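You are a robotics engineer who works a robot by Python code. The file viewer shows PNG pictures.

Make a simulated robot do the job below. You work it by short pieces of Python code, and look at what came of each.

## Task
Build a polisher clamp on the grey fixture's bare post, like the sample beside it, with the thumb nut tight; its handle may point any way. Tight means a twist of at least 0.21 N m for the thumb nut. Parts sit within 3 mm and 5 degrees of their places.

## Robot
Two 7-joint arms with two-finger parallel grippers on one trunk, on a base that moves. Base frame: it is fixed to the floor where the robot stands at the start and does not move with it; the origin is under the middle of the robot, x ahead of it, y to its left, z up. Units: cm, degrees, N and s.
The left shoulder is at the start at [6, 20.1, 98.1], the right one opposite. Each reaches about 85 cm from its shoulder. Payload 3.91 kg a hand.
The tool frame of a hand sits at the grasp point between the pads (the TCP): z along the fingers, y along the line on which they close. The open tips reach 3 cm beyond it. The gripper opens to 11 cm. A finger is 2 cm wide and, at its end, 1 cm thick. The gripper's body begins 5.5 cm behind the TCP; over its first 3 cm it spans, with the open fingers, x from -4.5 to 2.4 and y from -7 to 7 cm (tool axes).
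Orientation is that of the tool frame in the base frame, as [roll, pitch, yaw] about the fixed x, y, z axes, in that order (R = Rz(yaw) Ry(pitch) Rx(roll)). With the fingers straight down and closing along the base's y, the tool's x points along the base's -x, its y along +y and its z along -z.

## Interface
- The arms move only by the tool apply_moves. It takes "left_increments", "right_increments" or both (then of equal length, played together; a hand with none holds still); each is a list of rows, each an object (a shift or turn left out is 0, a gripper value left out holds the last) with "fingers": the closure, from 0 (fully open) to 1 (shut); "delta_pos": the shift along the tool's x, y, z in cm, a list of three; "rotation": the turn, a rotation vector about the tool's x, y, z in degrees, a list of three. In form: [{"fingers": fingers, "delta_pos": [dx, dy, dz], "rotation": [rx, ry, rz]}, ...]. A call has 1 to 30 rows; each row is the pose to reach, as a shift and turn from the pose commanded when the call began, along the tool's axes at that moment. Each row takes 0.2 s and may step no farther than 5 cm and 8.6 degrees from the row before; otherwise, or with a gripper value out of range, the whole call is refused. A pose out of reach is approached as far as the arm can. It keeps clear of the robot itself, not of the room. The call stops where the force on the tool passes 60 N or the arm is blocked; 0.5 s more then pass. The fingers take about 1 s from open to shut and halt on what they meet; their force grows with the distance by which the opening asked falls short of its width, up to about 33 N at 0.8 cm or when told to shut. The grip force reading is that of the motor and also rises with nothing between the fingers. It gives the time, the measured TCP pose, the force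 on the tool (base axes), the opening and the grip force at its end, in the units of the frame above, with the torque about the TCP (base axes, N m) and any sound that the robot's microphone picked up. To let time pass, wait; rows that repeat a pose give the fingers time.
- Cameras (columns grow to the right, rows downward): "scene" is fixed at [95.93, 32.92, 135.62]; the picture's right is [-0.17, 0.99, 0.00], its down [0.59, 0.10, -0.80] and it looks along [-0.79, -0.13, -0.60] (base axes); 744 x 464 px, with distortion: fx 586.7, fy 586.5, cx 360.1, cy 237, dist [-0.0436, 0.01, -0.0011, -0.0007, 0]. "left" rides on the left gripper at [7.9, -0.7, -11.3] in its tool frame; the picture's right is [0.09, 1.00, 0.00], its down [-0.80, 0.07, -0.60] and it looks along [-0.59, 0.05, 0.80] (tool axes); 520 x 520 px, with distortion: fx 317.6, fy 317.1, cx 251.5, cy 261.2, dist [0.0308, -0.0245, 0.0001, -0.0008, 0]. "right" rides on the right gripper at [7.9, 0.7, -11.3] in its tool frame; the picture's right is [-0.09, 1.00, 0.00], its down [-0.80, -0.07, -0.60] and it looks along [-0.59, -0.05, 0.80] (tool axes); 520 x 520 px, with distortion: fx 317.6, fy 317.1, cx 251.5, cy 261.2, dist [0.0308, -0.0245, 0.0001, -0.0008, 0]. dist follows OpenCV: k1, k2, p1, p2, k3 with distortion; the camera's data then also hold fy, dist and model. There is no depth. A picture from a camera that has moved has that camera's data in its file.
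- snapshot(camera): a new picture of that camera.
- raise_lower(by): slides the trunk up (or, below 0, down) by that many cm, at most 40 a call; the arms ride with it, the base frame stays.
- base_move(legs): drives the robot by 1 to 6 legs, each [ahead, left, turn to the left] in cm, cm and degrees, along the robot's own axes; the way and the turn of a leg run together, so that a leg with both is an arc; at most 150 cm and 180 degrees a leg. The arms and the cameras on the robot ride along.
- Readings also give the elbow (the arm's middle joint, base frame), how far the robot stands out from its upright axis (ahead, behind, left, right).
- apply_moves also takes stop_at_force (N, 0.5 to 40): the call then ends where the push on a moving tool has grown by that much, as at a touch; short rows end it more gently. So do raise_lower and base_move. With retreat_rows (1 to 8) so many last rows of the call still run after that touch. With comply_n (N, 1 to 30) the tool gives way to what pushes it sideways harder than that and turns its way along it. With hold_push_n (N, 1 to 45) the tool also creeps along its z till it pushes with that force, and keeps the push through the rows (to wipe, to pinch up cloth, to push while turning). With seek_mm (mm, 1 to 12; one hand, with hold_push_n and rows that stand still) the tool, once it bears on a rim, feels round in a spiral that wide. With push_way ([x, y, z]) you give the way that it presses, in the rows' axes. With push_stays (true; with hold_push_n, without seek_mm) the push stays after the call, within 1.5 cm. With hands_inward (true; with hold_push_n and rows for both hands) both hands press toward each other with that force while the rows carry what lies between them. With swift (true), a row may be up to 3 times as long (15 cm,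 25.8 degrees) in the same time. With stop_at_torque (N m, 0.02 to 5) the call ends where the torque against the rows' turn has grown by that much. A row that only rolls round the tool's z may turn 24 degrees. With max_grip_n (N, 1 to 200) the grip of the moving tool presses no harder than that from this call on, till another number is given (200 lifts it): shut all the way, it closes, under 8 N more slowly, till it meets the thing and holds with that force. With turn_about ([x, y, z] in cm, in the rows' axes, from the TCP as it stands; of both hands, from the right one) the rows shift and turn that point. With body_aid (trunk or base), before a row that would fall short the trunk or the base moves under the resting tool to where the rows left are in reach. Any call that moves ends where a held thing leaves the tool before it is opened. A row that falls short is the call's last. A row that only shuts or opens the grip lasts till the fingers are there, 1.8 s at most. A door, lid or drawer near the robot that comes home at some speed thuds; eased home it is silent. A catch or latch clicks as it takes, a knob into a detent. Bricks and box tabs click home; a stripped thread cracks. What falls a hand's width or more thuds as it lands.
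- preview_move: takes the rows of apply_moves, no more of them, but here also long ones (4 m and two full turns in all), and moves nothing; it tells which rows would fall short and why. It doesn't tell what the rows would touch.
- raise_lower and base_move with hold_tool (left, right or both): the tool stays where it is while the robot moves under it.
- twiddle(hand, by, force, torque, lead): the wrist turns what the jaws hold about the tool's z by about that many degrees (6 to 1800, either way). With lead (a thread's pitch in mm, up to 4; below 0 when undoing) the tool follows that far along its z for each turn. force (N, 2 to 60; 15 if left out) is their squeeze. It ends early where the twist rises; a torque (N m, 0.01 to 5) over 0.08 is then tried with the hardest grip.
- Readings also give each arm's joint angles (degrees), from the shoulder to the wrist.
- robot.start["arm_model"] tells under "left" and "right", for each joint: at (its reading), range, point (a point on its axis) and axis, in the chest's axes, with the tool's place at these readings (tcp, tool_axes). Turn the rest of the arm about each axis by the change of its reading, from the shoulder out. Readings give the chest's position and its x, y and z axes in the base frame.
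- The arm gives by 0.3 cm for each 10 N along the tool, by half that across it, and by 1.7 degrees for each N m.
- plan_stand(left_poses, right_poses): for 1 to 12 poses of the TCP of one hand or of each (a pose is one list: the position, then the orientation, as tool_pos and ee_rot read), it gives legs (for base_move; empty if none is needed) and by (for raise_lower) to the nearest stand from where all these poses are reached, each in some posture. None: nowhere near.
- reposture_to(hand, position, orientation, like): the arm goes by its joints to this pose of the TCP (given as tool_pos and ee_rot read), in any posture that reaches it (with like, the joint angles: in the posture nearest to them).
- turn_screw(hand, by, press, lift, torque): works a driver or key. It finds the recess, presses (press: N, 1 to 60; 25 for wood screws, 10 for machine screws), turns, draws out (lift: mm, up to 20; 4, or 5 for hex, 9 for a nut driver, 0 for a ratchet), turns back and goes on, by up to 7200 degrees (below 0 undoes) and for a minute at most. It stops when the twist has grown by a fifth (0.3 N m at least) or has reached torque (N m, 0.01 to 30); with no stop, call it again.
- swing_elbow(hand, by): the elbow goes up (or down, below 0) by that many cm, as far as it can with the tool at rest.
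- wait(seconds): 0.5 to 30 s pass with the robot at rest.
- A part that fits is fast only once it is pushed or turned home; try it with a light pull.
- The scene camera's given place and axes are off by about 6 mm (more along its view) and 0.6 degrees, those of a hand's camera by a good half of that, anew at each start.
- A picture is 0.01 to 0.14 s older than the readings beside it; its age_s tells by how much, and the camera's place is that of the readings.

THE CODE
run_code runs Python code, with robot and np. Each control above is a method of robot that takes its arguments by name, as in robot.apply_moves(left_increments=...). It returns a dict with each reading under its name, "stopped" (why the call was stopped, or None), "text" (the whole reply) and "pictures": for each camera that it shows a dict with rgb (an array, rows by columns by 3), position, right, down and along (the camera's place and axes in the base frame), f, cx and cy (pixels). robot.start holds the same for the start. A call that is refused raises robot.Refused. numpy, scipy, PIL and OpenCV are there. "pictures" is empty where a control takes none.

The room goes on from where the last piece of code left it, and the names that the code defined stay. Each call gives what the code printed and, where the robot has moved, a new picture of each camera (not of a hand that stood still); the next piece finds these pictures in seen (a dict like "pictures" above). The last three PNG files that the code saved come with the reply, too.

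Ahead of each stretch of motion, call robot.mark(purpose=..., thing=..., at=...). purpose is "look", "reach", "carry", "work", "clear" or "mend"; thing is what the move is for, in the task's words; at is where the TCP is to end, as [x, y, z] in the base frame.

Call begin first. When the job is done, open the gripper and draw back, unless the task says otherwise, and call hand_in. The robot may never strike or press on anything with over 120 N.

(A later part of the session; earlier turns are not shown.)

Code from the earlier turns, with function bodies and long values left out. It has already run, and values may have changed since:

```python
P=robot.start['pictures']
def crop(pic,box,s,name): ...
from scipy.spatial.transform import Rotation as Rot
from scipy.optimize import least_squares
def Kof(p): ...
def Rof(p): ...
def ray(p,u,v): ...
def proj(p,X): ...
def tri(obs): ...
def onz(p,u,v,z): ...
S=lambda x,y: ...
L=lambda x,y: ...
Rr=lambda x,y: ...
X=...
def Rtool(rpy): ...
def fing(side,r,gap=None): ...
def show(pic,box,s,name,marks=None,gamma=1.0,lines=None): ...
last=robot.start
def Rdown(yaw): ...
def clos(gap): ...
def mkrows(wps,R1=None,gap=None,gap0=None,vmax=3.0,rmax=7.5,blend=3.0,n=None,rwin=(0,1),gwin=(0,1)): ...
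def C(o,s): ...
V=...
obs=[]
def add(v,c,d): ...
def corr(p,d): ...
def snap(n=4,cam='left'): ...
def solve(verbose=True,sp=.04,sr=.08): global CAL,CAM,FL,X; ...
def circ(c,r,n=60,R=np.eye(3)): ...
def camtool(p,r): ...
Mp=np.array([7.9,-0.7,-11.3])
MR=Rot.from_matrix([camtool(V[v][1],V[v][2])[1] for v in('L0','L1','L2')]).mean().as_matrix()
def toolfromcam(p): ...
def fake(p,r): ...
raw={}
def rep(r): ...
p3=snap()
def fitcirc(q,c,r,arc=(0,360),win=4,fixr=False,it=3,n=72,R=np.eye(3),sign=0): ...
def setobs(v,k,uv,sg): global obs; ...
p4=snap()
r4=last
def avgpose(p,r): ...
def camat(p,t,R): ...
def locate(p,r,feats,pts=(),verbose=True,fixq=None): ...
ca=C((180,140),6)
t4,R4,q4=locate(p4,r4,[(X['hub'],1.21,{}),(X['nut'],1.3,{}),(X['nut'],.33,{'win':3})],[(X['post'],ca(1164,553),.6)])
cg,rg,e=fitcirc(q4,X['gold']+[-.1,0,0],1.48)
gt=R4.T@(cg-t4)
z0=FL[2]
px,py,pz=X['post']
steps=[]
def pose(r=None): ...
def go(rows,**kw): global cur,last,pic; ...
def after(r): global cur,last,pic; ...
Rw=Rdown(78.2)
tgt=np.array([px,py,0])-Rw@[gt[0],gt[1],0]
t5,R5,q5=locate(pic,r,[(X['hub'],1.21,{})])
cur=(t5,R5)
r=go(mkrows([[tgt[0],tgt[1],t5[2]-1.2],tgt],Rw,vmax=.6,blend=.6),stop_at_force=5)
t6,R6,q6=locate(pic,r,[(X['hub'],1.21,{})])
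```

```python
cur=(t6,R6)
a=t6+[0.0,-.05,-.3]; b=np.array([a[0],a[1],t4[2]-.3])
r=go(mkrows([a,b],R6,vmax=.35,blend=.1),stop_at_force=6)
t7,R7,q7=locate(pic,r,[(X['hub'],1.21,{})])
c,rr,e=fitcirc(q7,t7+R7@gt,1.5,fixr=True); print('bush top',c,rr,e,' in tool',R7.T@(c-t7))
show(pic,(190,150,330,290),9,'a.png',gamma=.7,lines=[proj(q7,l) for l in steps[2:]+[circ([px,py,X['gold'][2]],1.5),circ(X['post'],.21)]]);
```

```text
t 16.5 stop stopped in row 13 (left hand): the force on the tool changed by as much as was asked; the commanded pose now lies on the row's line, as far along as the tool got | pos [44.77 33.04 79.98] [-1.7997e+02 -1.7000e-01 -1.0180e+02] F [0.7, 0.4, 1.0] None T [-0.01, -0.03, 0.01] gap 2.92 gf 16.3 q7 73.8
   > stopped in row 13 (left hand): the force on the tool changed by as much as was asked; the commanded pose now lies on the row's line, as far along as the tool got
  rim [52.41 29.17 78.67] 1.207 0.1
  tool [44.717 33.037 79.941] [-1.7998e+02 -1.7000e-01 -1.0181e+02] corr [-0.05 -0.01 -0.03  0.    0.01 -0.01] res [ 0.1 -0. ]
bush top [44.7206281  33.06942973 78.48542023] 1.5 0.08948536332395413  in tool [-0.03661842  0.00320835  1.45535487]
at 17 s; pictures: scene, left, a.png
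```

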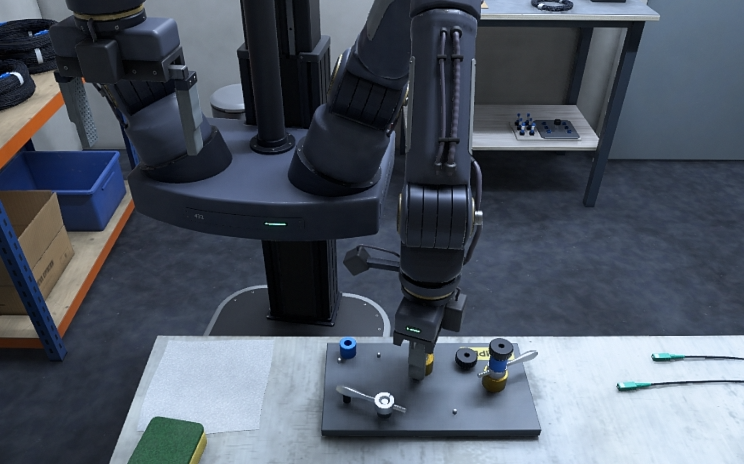

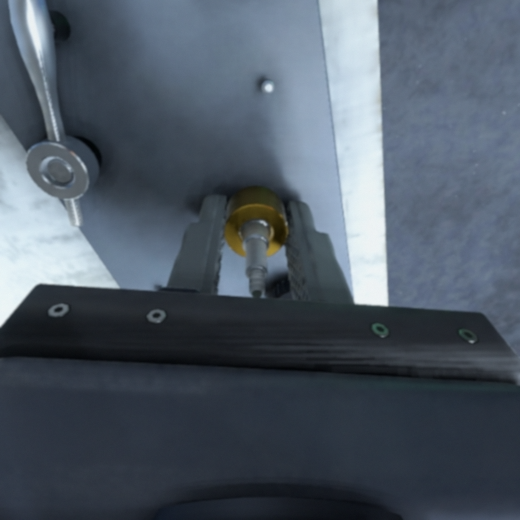

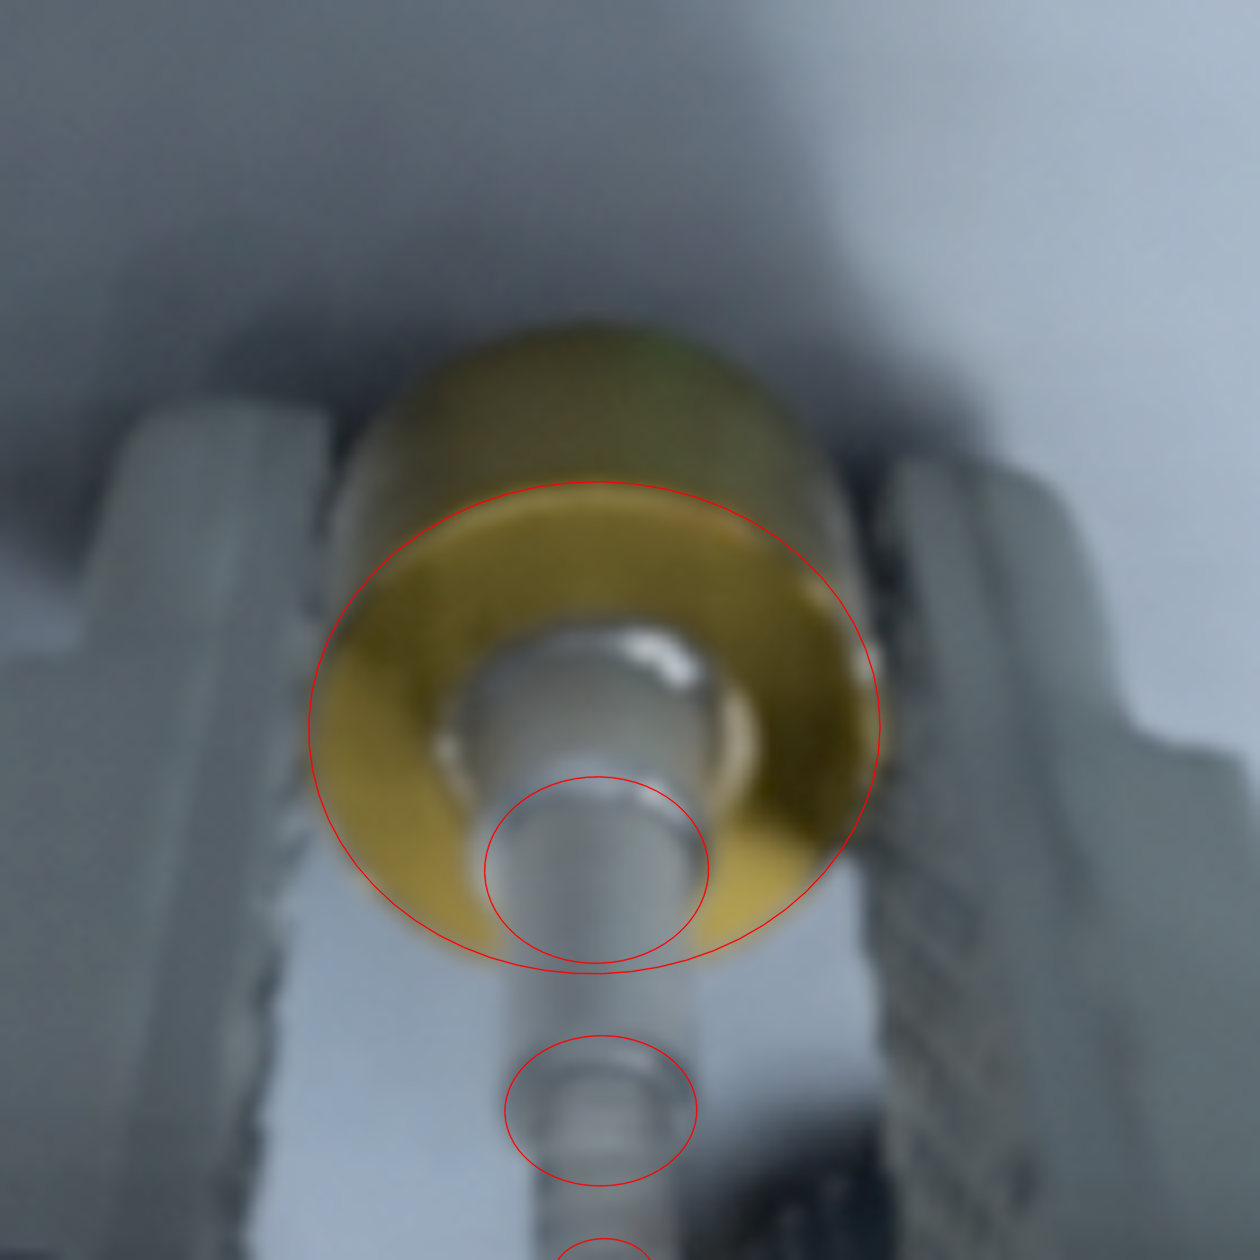

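```python
q=CAM['S']; hx,hy,hz=X['hub']; sx,sy,sz=X['snut']
Sp=snap(6,'scene')
a=show(Sp,(335,375,415,425),14,'a.png',gamma=.9,lines=[proj(q,circ([hx,hy,hz-d],1.2)[list(range(50,60))+list(range(0,10))]) for d in(0,1.0,1.4)]+[proj(q,circ([hx,hy,z0],1.0)[list(range(50,60))+list(range(0,10))])]+[proj(q,np.array([X['htip'],X['hpin']]))])
arc=list(range(52,60))+list(range(0,8))
ls=[circ([sx,sy,z0],1.48)[arc],circ([sx,sy,z0+2.17],1.48)[arc],circ([sx,sy,z0+2.17+1.2],1.2)[arc],circ([sx,sy,sz],1.35)[arc],circ([sx,sy,sz-1.0],1.4)[arc]]
bx,by,bz=X['blue']; nx,ny,nz=X['nut']
ls+=[circ([nx,ny,nz-1.0],1.4)[arc]]
show(P['scene'],(450,330,545,400),14,'b.png',gamma=.6,lines=[proj(q,l) for l in ls]);
show(p3,(85,0,195,185),7,'c.png',gamma=.7);
```

```text
at 17 s; pictures: a.png, b.png, c.png
```

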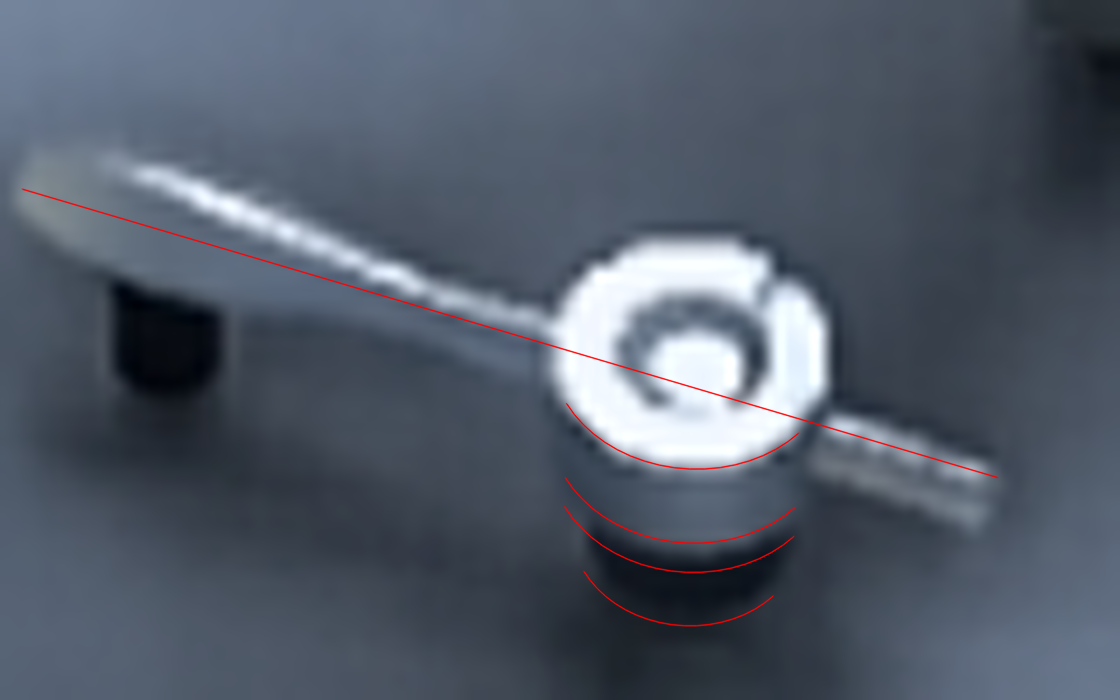

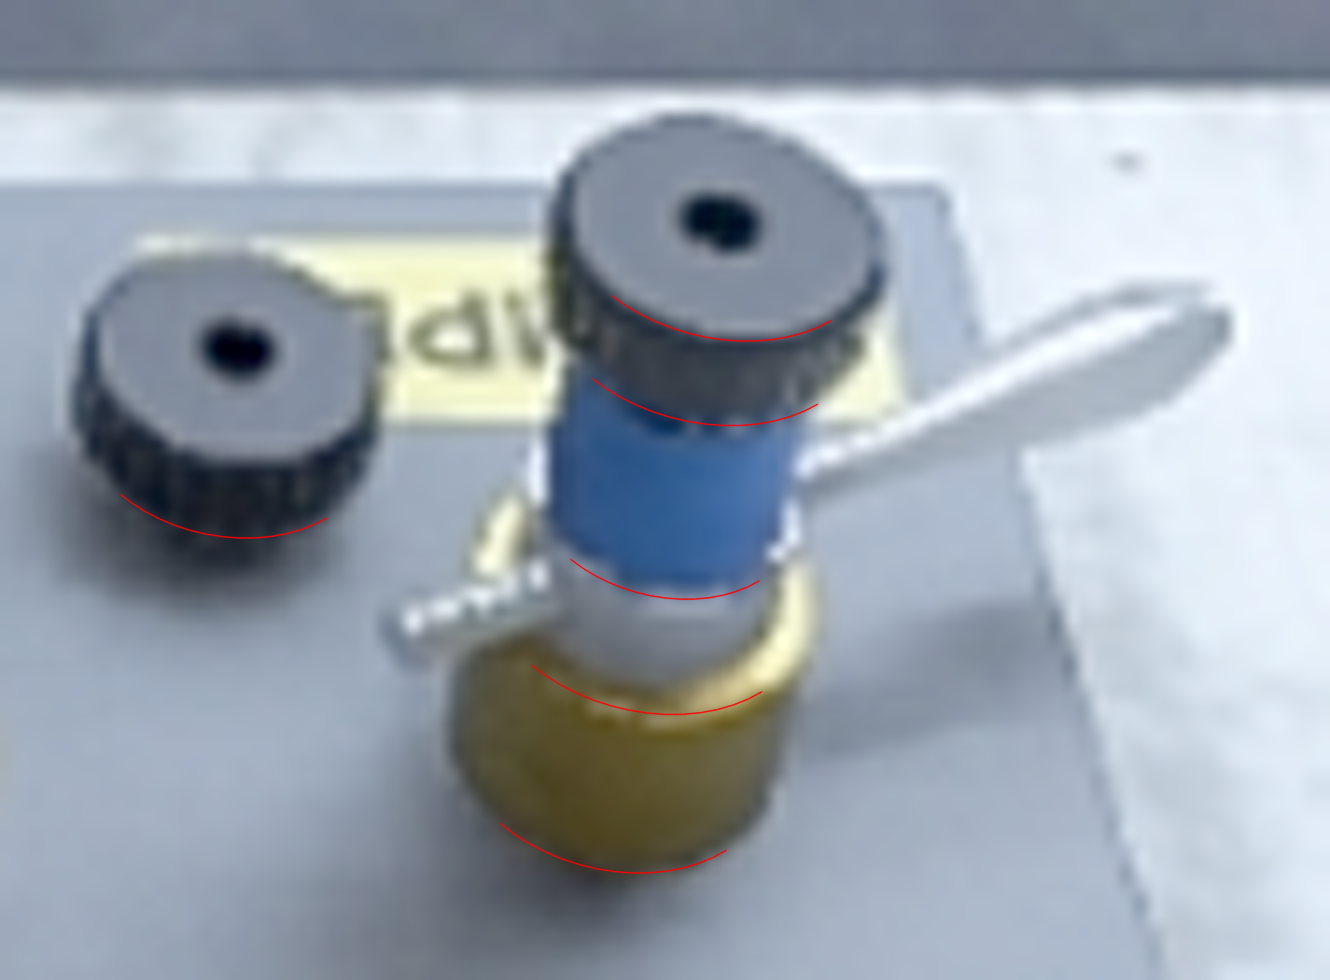

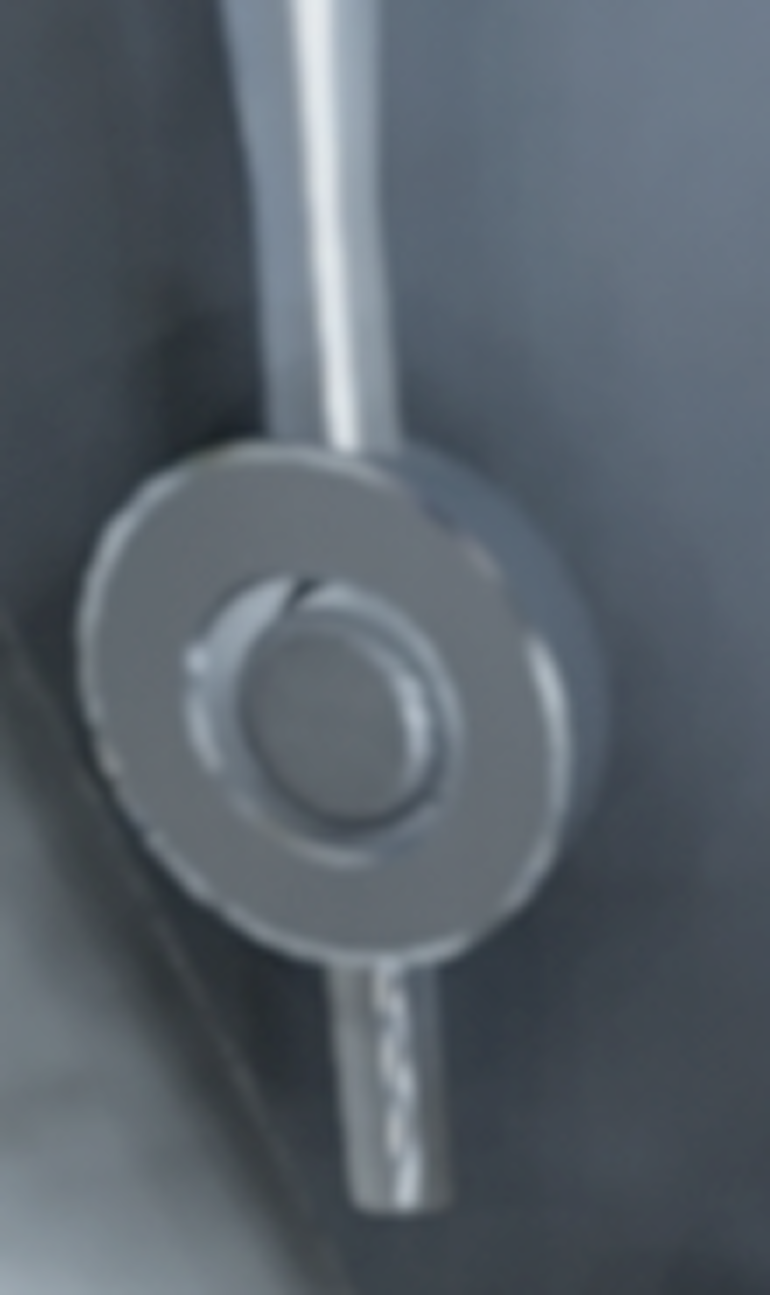

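```python
cur=(t7,R7)
robot.mark(purpose='clear',thing='brass bush',at=[float(t7[0]),float(t7[1]),86.5])
r=go([{'fingers':clos(4.2)}])
cur=(t7,R7)
robot.mark(purpose='reach',thing='handle',at=[float(hx),float(hy),80.7])
Rh=Rdown(77.2)
r=go(mkrows([[t7[0],t7[1],87.2],[hx-1,hy+.5,87.2],[hx,hy,83.2]],Rh,vmax=2.6,blend=1.8))
t8,R8,q8=locate(pic,r,[(X['hub'],1.21,{})])
GB=np.array([px,py,X['gold'][2]])
show(pic,(150,20,440,300),5,'a.png',gamma=.7,lines=[proj(q8,l) for l in steps[2:]+[circ(GB,1.48),circ(X['post'],.21),circ(X['hub'],1.21),circ(X['nut'],1.3),circ(X['pin2'],.1)]]);
```

```text
t 17.3 stop None | pos [44.81 32.96 79.93] [-179.99   -0.33 -101.8 ] F [0.3, 0.6, 1.8] [-0.29, -0.13, 0.13] T [0.02, 0.0, -0.01] gap 4.22 gf 0.0 q7 73.8
t 20.0 stop None | pos [52.47 29.02 83.21] [ 1.7997e+02  9.0000e-02 -1.0275e+02] F [0.0, -0.2, -0.3] None T [-0.03, 0.0, -0.02] gap 4.22 gf 0.0 q7 77.2
  rim [52.41 29.17 78.67] 1.186 0.22
  tool [52.424 29.072 83.225] [ 1.7996e+02  9.0000e-02 -1.0275e+02] corr [-0.05  0.05  0.02  0.01  0.01  0.  ] res [0.1 0.1]
at 20 s; pictures: scene, left, a.png
```

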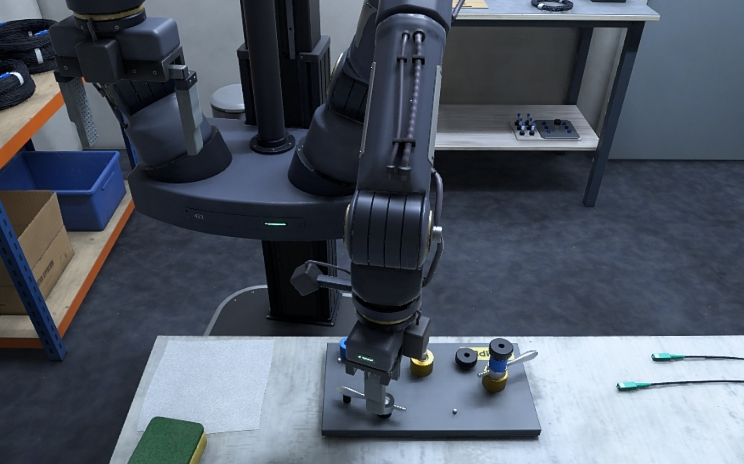

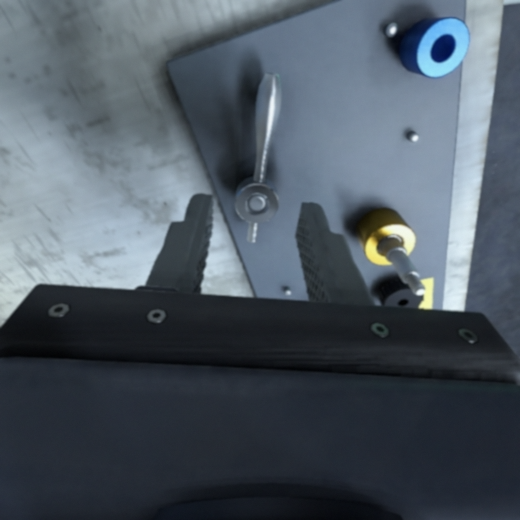

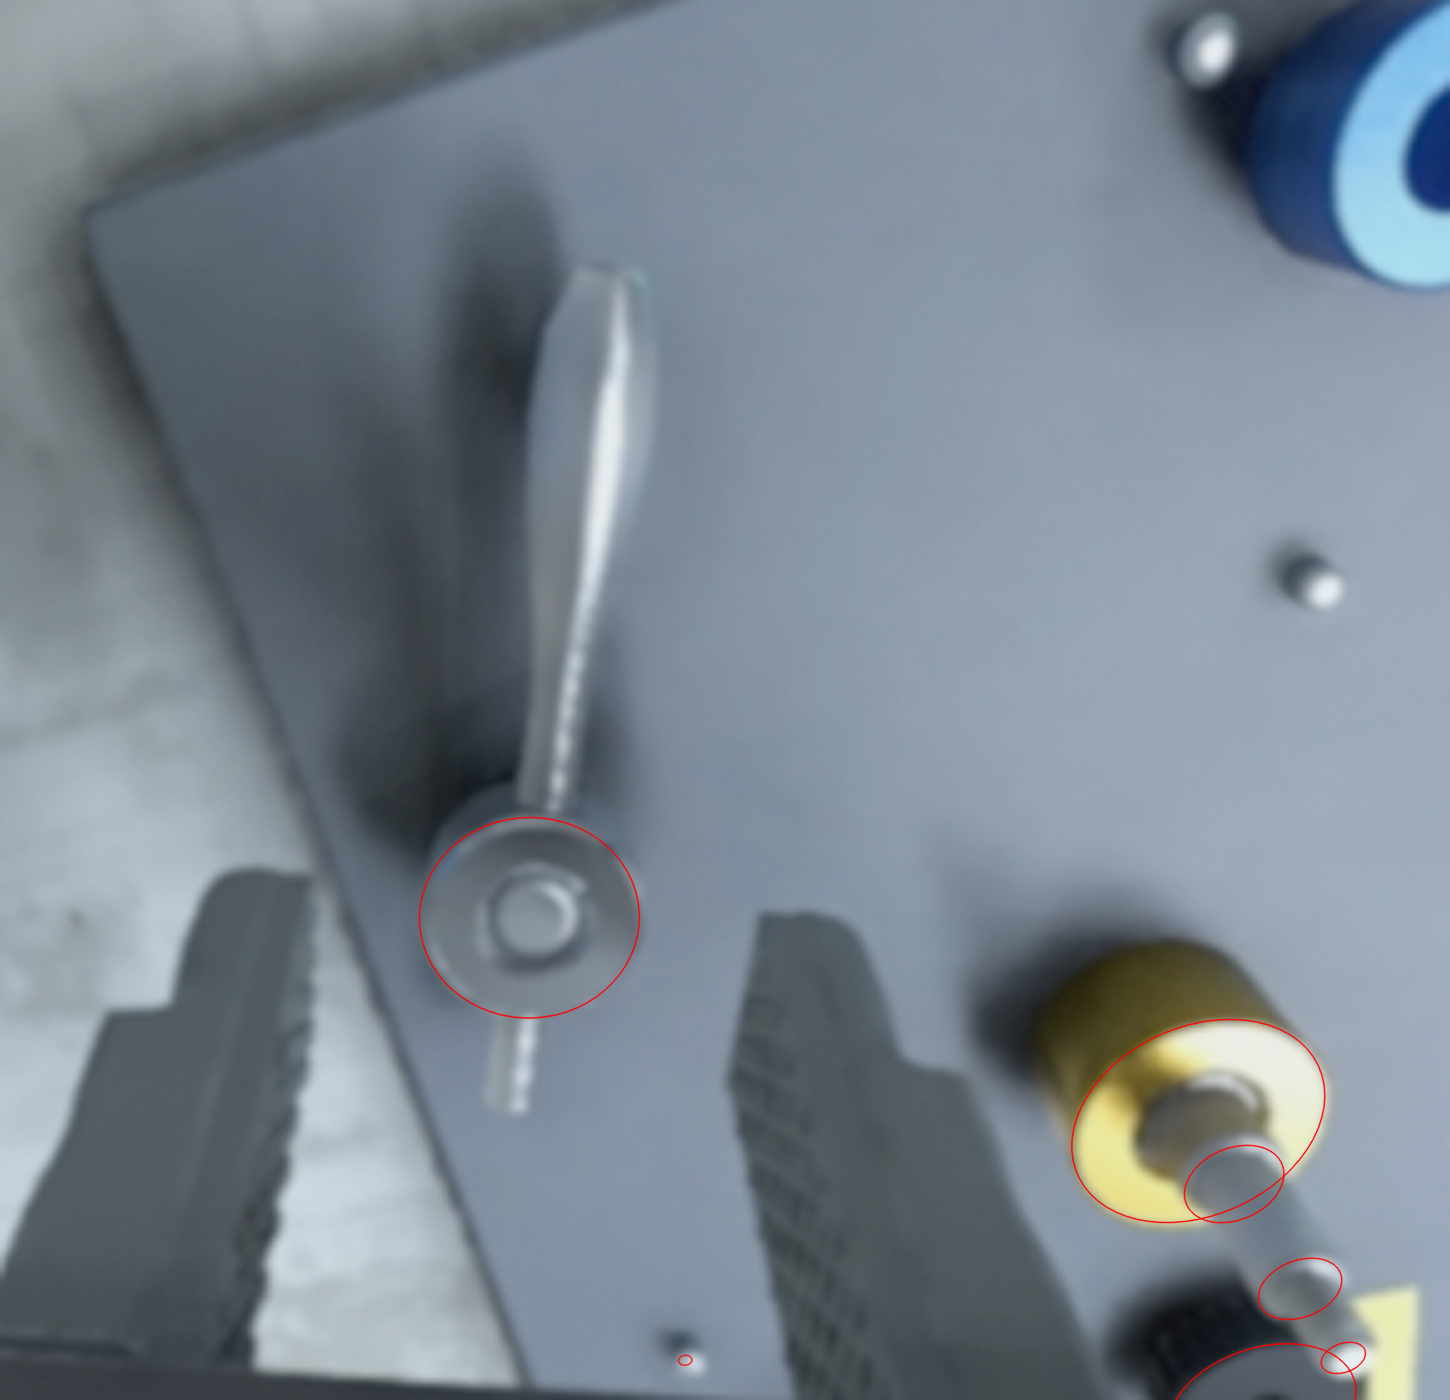

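```python
p8=pic; r8=last
def addview(name,p,r):
    t,R=avgpose(p,r); q=dict(p); q['position']=t+R@Mp; q['right'],q['down'],q['along']=MR@R.T
    V[name]=('left',q,fake(q,r)); raw[name]=r
for v in('L0','L1','L2','L3'): addview(v,V[v][1],raw[v])
addview('L8',p8,r8); addview('L4',p4,r4)
ca8=C((150,20),5)
add('L8',ca8,dict(hub=(533,916,.4),pin1=(1322,588,.7),pin3=(1212,50,.9),pin2=(692,1362,.8),c_farR=(86,213,.6),lab_nR=(1417,1285,.5),post=(1350,1360,.6)))
for v,q in(('L8',q8),('S',CAM['S']),('R0',CAM['R0']),('L0',CAM['L0'])):
    c,rr,e=fitcirc(q,X['blue'],1.05,win=5 if v=='L8' else 1.5); c2,r2,e2=fitcirc(q,c,.48,win=3 if v=='L8' else 1.5)
    print(v,np.round(c,2),rr,e,np.round(c2,2),r2,e2)
    setobs(v,'blue',proj(q,(c+c2)/2)[0],.3)
for k,rad in(('hub',1.21),('nut',1.3)):
    c,rr,e=fitcirc(q4,X[k],rad,win=2); setobs('L4',k,proj(q4,c)[0],.25)
setobs('L4','post',C((180,140),6)(1164,553),.6)
add('L4',C((200,130),7),dict(lab_nR=(1466,770,.5)))
solve(sp=.06,sr=.1)
q8=CAM['L8']
show(p8,(360,0,500,150),7,'a.png',gamma=.7,lines=[proj(q8,l) for l in [circ(X['blue'],1.05),circ(X['blue'],.48),circ([*X['blue'][:2],FL[2]],1.05),circ(X['pin3'],.22),circ(X['pin1'],.22)]]);
```

```text
L8 [43.65 23.21 78.31] 1.0454619442857402 0.09267471140726302 [43.63 23.21 78.31] 0.502587146434717 0.09015329684416849
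S [43.66 23.18 78.31] 1.0945397436927113 0.09716394916042254 [43.7  23.2  78.31] 0.5032893702841458 0.0845654281750525
R0 [43.7  23.21 78.31] 1.0734356210199414 0.07586375036449708 [43.71 23.23 78.31] 0.4742724602066939 0.09152686995921447
L0 [43.72 23.27 78.31] 1.1057677044811263 0.16665197409300792 [43.69 23.21 78.31] 0.407901756491214 0.15589909677897335
rms 0.557811849661609
scene [ 0.61  0.58 -0.17 -0.48 -0.24 -0.39]
left [-0.18  0.22 -0.   -0.11  0.04  0.13]
right [ 0.14  0.35  0.37  0.32  0.13 -0.23]
left sd [0.04 0.11 0.15 0.14 0.14 0.13]
finger,plate [ 3.02  0.97 76.36  0.13] [0.17 0.02 0.2  0.02]
L0 [ 0.02  0.02 -0.02  0.01 -0.04  0.  ]
R0 [ 0.01  0.01  0.01  0.03  0.01 -0.02]
L1 [-0.03 -0.   -0.    0.01  0.05 -0.02]
L2 [ 0.06 -0.01 -0.06 -0.02 -0.04 -0.05]
L3 [ 0.03 -0.04  0.   -0.04  0.03  0.01]
L8 [0.   0.13 0.   0.03 0.   0.05]
L4 [-0.05 -0.07  0.03 -0.02 -0.03  0.02]
blue [43.72 23.25 78.41] [0.06 0.05 0.2 ]
c_farL [51.98 47.77 76.35] [0.06 0.07 0.2 ]
c_farR [55.94 22.31 76.36] [0.06 0.06 0.2 ]
c_nearL [38.29 45.64 76.33] [0.06 0.07 0.2 ]
c_nearR [42.29 20.1  76.32] [0.07 0.07 0.2 ]
gold [48.7  35.18 78.53] [0.04 0.05 0.19]
hpin [53.02 31.85 78.41] [0.06 0.06 0.22]
htip [51.04 23.14 78.06] [0.07 0.07 0.22]
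hub [52.42 29.19 78.74] [0.04 0.05 0.19]
lab_fL [41.47 45.32 76.37] [0.07 0.07 0.2 ]
lab_nL [39.25 44.93 76.36] [0.06 0.07 0.2 ]
lab_nR [40.34 37.98 76.38] [0.05 0.06 0.2 ]
nut [42.95 38.77 77.89] [0.05 0.06 0.2 ]
pin1 [43.61 27.36 76.88] [0.06 0.05 0.21]
pin2 [51.09 37.6  76.91] [0.05 0.07 0.21]
pin3 [45.4  22.4  76.92] [0.07 0.06 0.23]
post [44.73 33.1  82.77] [0.04 0.05 0.19]
snut [45.79 42.35 83.19] [0.05 0.06 0.19]
  big L0 lab_nR [ 0.4 -0.8]
[ 0.1  0.4 -0.1 -0.1 -0.2 -0.5 -0.6  0.8  0.3  0.1  0.2  0.  -0.1 -0.5
 -0.5 -0.1  0.3  0.5 -0.5 -0.2 -0.4 -0.7]
at 20 s; pictures: a.png
```

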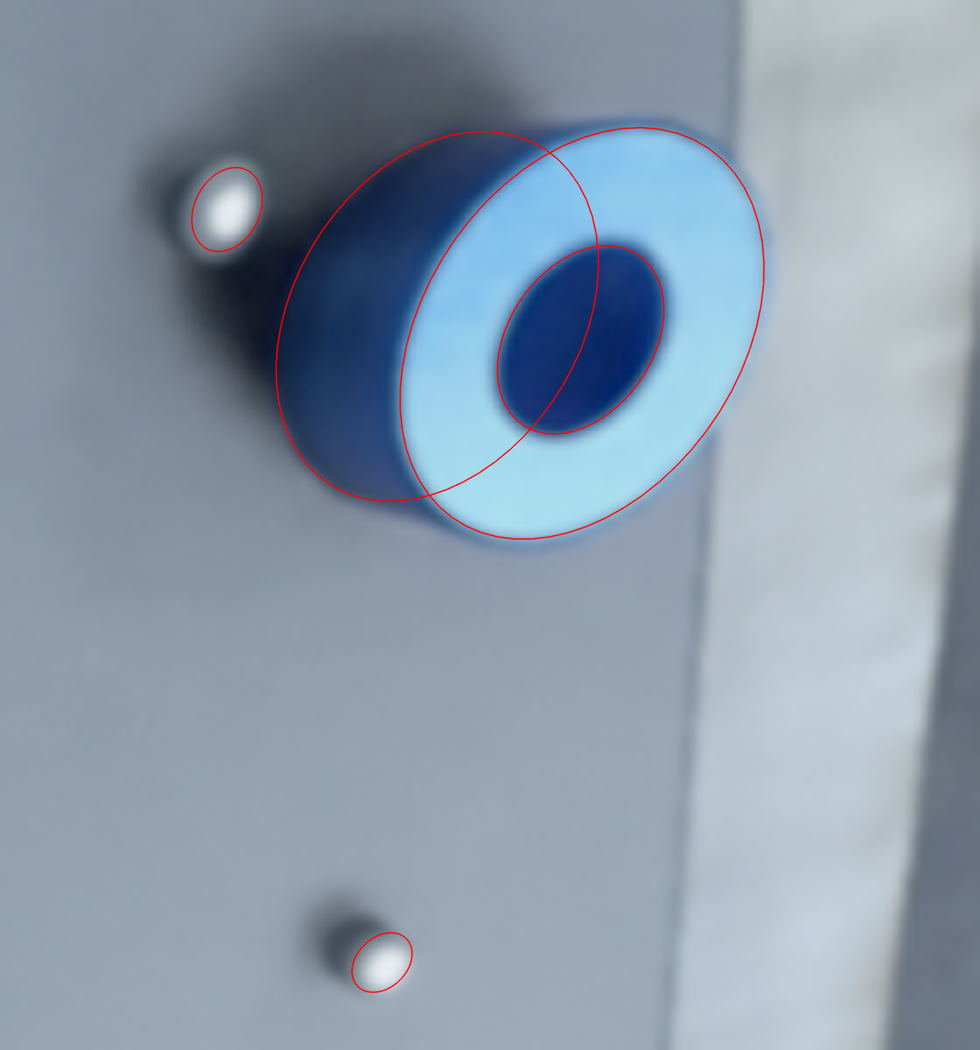

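```python
z0=FL[2]; px,py,pz=X['post']; hx,hy,hz=X['hub']; bx,by,bz=X['blue']; nx,ny,nz=X['nut']; sx,sy,sz=X['snut']
GB=np.array([px,py,X['gold'][2]])
steps=[circ([px,py,z0+h],rad) for h,rad in((0,.7),(2.1,.7),(3.35,.57),(5.3,.43))]
t8,R8,q8=locate(p8,r8,[(X['blue'],1.06,{}),(X['blue'],.5,{})],[(X[k],uv,sg) for v,k,uv,sg in obs if v=='L8' and k!='blue'])
c,rr,e=fitcirc(q8,GB,1.48,win=2); print('bush',c,rr,e); GB=c
cur=(t8,R8)
r=go(mkrows([[hx,hy,hz-1.2+.2+3.02]],Rh,vmax=1.0))
t9,R9,q9=locate(pic,r,[(X['blue'],1.06,{}),(X['blue'],.5,{}),(GB,1.48,{})])
c,rr,e=fitcirc(q9,X['hub'],1.21,win=2); print('hub',c,rr,e,'in tool',R9.T@(c-t9),R9.T@(X['hub']-t9))
show(pic,(180,60,440,300),5,'a.png',gamma=.7,lines=[proj(q9,l) for l in [circ(GB,1.48),circ(X['hub'],1.21),circ(X['pin1'],.22)]]);
```

```text
rim [43.72 23.25 78.41] 1.044 0.09
  rim [43.72 23.25 78.41] 0.502 0.09
  tool [52.485 29.139 83.288] [-1.7999e+02  8.0000e-02 -1.0270e+02] corr [ 0.01  0.12  0.08 -0.01 -0.04  0.05] res [ 0.3  1.3  0.1 -0.2 -0.1 -0.1 -0.6 -0.4 -0.4  0.1 -0.   0.   0.1 -0.4
  0.9 -0.  -0.8  0. ]
bush [44.74780635 33.14325121 78.52597478] 1.4631541728424964 0.16697192473699485
t 21.1 stop None | pos [52.37 29.32 80.75] [ 1.7980e+02  5.0000e-02 -1.0317e+02] F [-1.3, -0.3, 0.8] None T [-0.01, 0.0, -0.03] gap 4.22 gf 0.1 q7 76.6
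  rim [43.72 23.25 78.41] 1.043 0.08
  rim [43.72 23.25 78.41] 0.505 0.09
  rim [44.75 33.14 78.53] 1.458 0.15
  tool [52.377 29.323 80.742] [ 1.7980e+02  5.0000e-02 -1.0319e+02] corr [ 0.01  0.01 -0.01 -0.01 -0.   -0.01] res [ 1.   0.  -0.9 -0.  -0.1 -0.1]
hub [52.42370959 29.19119421 78.74327611] 1.2134855303487746 0.10903812208683511 in tool [ 0.11967776 -0.08248577  1.99878386] [ 0.11924213 -0.07508078  1.99880956]
at 21 s; pictures: scene, left, a.png
```

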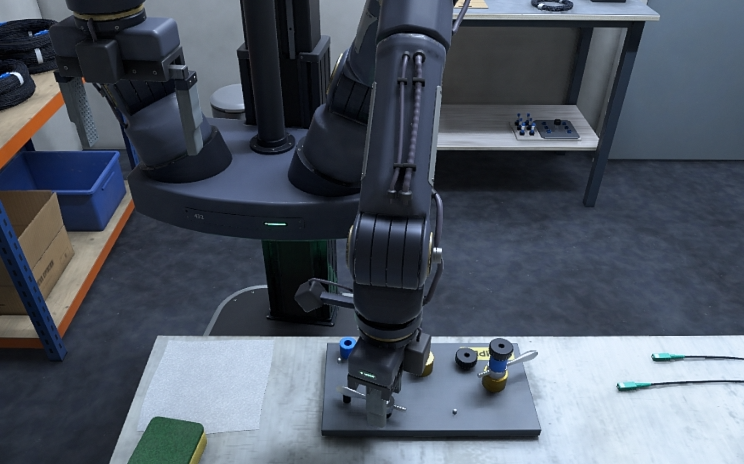

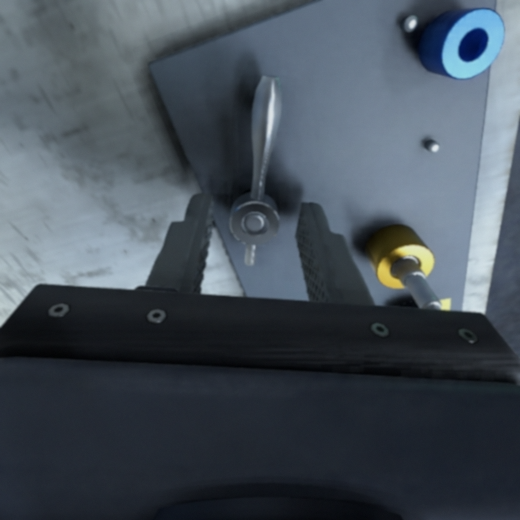

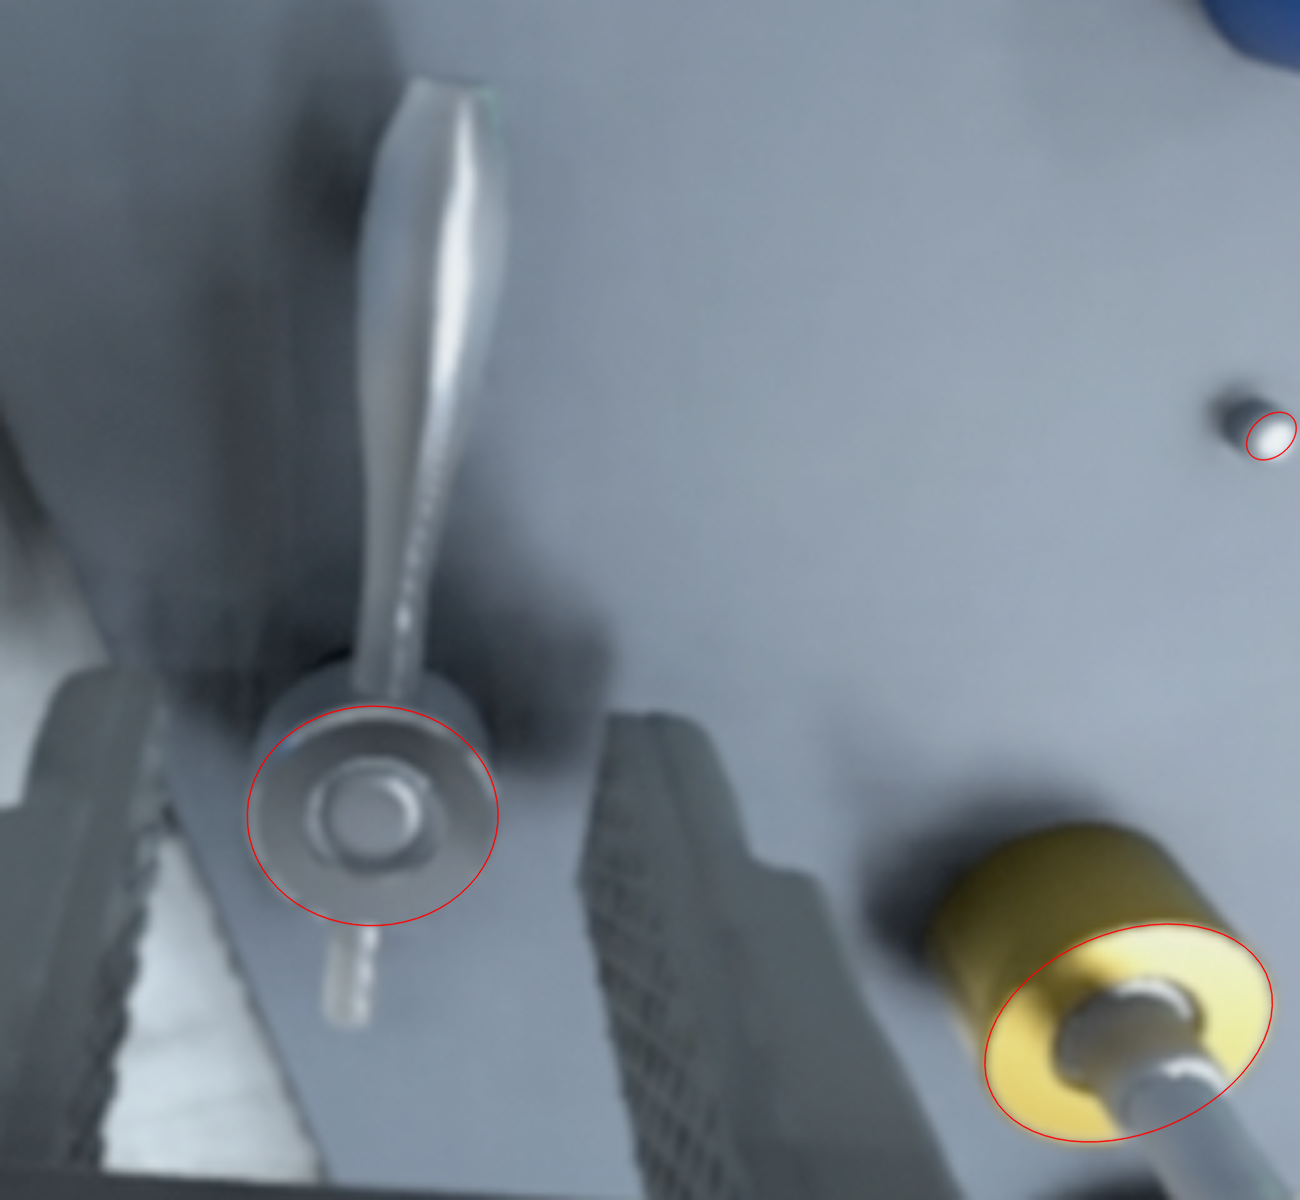

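```python
r=go([{'fingers':1.0}],max_grip_n=25)
t10,R10,q10=locate(pic,r,[(X['blue'],1.06,{}),(X['blue'],.5,{}),(GB,1.48,{})])
c,rr,e=fitcirc(q10,X['hub'],1.21,win=2.5); ht=R10.T@(c-t10); print('hub',c,rr,e,'in tool',ht)
p10=pic
show(pic,(190,60,330,280),6,'a.png',gamma=.7,lines=[proj(q10,l) for l in [circ(c,rr),circ(c,.62)]]);
```

```text
t 22.5 stop None | pos [52.43 29.25 80.74] [-1.7977e+02  1.4000e-01 -1.0319e+02] F [0.9, 0.2, 0.5] [0.27, 0.06, -0.26] T [0.02, 0.0, -0.01] gap 2.31 gf 22.6 q7 76.6
  rim [43.72 23.25 78.41] 1.041 0.09
  rim [43.72 23.25 78.41] 0.505 0.1
  rim [44.75 33.14 78.53] 1.459 0.14
  tool [52.399 29.282 80.743] [-1.7977e+02  1.4000e-01 -1.0321e+02] corr [-0.03  0.03  0.   -0.    0.   -0.01] res [ 1.  -0.  -0.9  0.1  0.  -0. ]
hub [52.38274173 29.2059649  78.74327611] 1.1366489111357672 0.17551733100798816 in tool [0.08316823 0.006599   1.99952243]
at 23 s; pictures: scene, left, a.png
```

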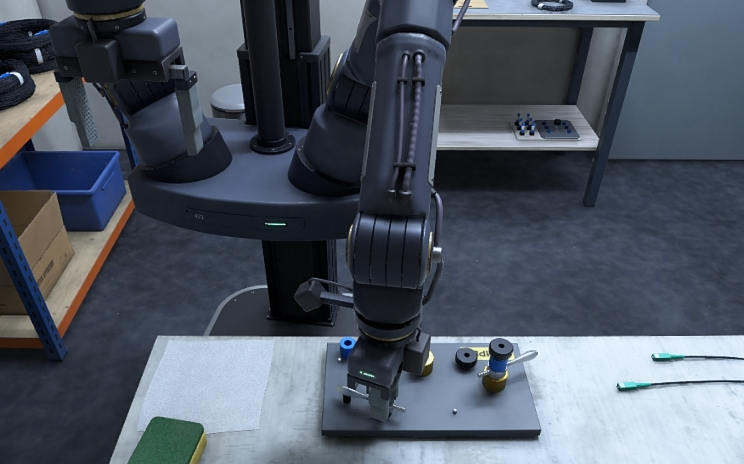

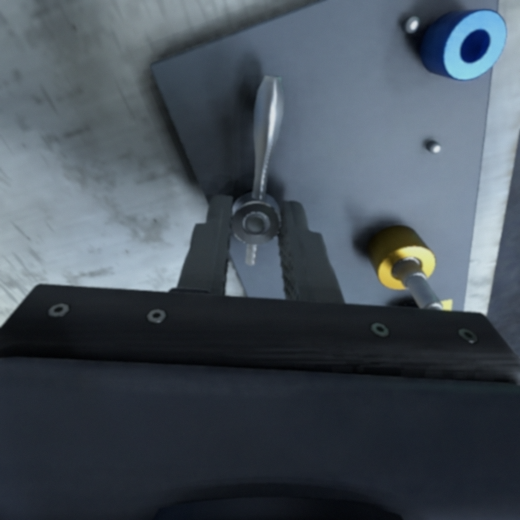

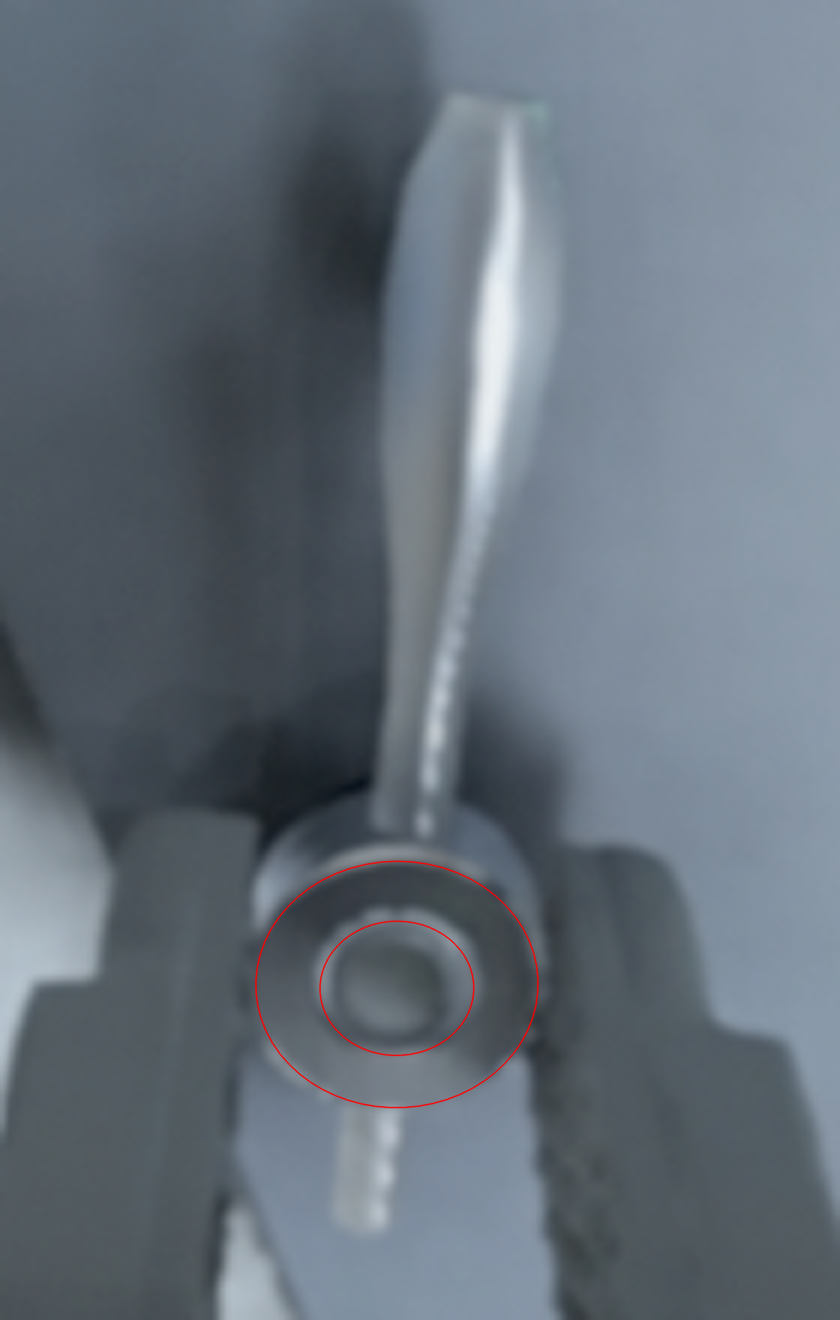

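```python
cur=(t10,R10); ht=np.array([.10,0,2.0])
Rh2=Rot.from_euler('z',0,degrees=True).as_matrix()@R10
tg=np.array([px,py,pz+.6])-Rh2@(ht+[0,0,1.2])
robot.mark(purpose='carry',thing='handle',at=[float(tg[0]),float(tg[1]),float(GB[2]+3.2)])
r=go(mkrows([[t10[0],t10[1],87.4],[tg[0]+.8,tg[1]-.4,87.3],tg],Rh2,vmax=2.0,blend=2.6))
t11,R11,q11=locate(pic,r,[(X['nut'],1.3,{})][:0]+[(GB,1.47,{'arc':(170,360)})])
print(tg)
show(pic,(160,0,360,310),4,'a.png',gamma=.7,lines=[proj(q11,l) for l in [circ(t11+R11@ht,1.21),circ(GB,1.47),circ([GB[0],GB[1],z0],1.47),circ(X['pin1'],.22),circ(X['pin2'],.22),circ(X['blue'],1.05),circ(X['nut'],1.3)]]);
```

```text
t 25.0 stop None | pos [44.69 33.12 86.54] [-1.7981e+02  5.0000e-02 -1.0326e+02] F [-0.4, -0.5, -1.2] None T [0.01, -0.01, 0.02] gap 2.31 gf 22.8 q7 71.9
  rim [44.75 33.14 78.53] 1.477 0.1
  tool [44.603 33.196 86.563] [-1.7983e+02  6.0000e-02 -1.0326e+02] corr [-0.08  0.08  0.02  0.02  0.02  0.  ] res [0.2 0.1]
[44.73905545 33.19668187 86.56614221]
at 25 s; pictures: scene, left, a.png
```

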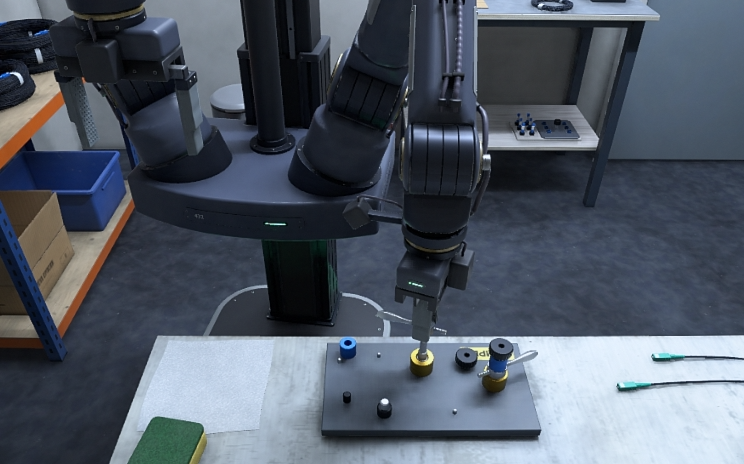

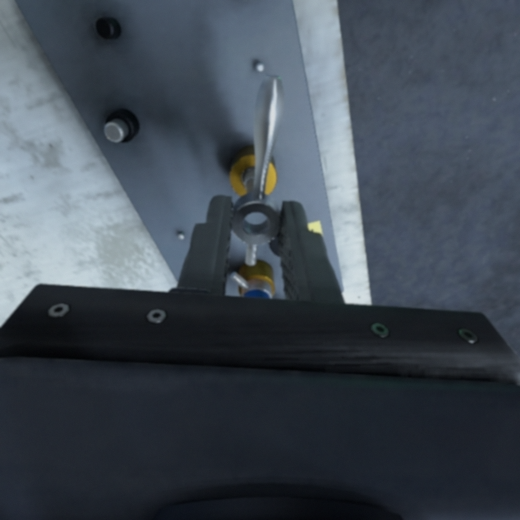

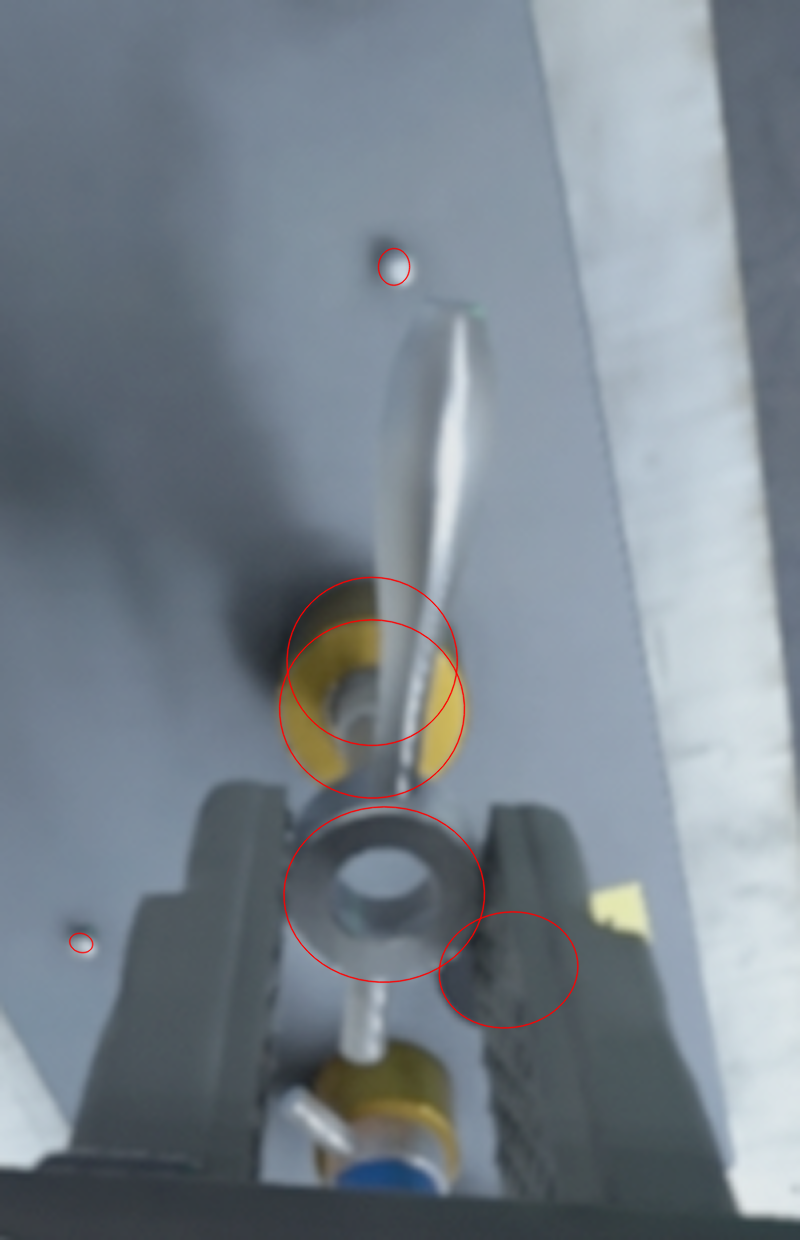

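```python
cur=(t11,R11)
xy=t11[:2]+.85*(tg[:2]-t11[:2])
r=go(mkrows([[*xy,t11[2]-.9],[*xy,z0+3.45+.4+3.2]],R11,vmax=.6,blend=.4),stop_at_force=5)
t12,R12,q12=locate(pic,r,[(GB,1.47,{'arc':(170,360)})])
print('hub bottom - post',np.round((t12+R12@(ht+[0,0,1.2]))-[px,py,z0],2))
show(pic,(190,150,330,290),9,'a.png',gamma=.7,lines=[proj(q12,l) for l in steps[3:]+[circ(t12+R12@ht,1.21),circ(t12+R12@ht,.62),circ(X['post'],.21),circ(GB,1.47)]]);
```

```text
t 26.9 stop None | pos [44.8  33.   83.39] [-1.7989e+02  1.1000e-01 -1.0319e+02] F [0.7, -0.2, -0.6] None T [-0.03, 0.0, 0.03] gap 2.31 gf 22.7 q7 72.0
  rim [44.75 33.14 78.53] 1.528 0.07
  tool [44.704 33.028 83.396] [-1.7990e+02  1.1000e-01 -1.0319e+02] corr [-0.1   0.03  0.01  0.    0.01  0.  ] res [0.1 0. ]
hub bottom - post [-0.04 -0.17  3.84]
at 27 s; pictures: scene, left, a.png
```

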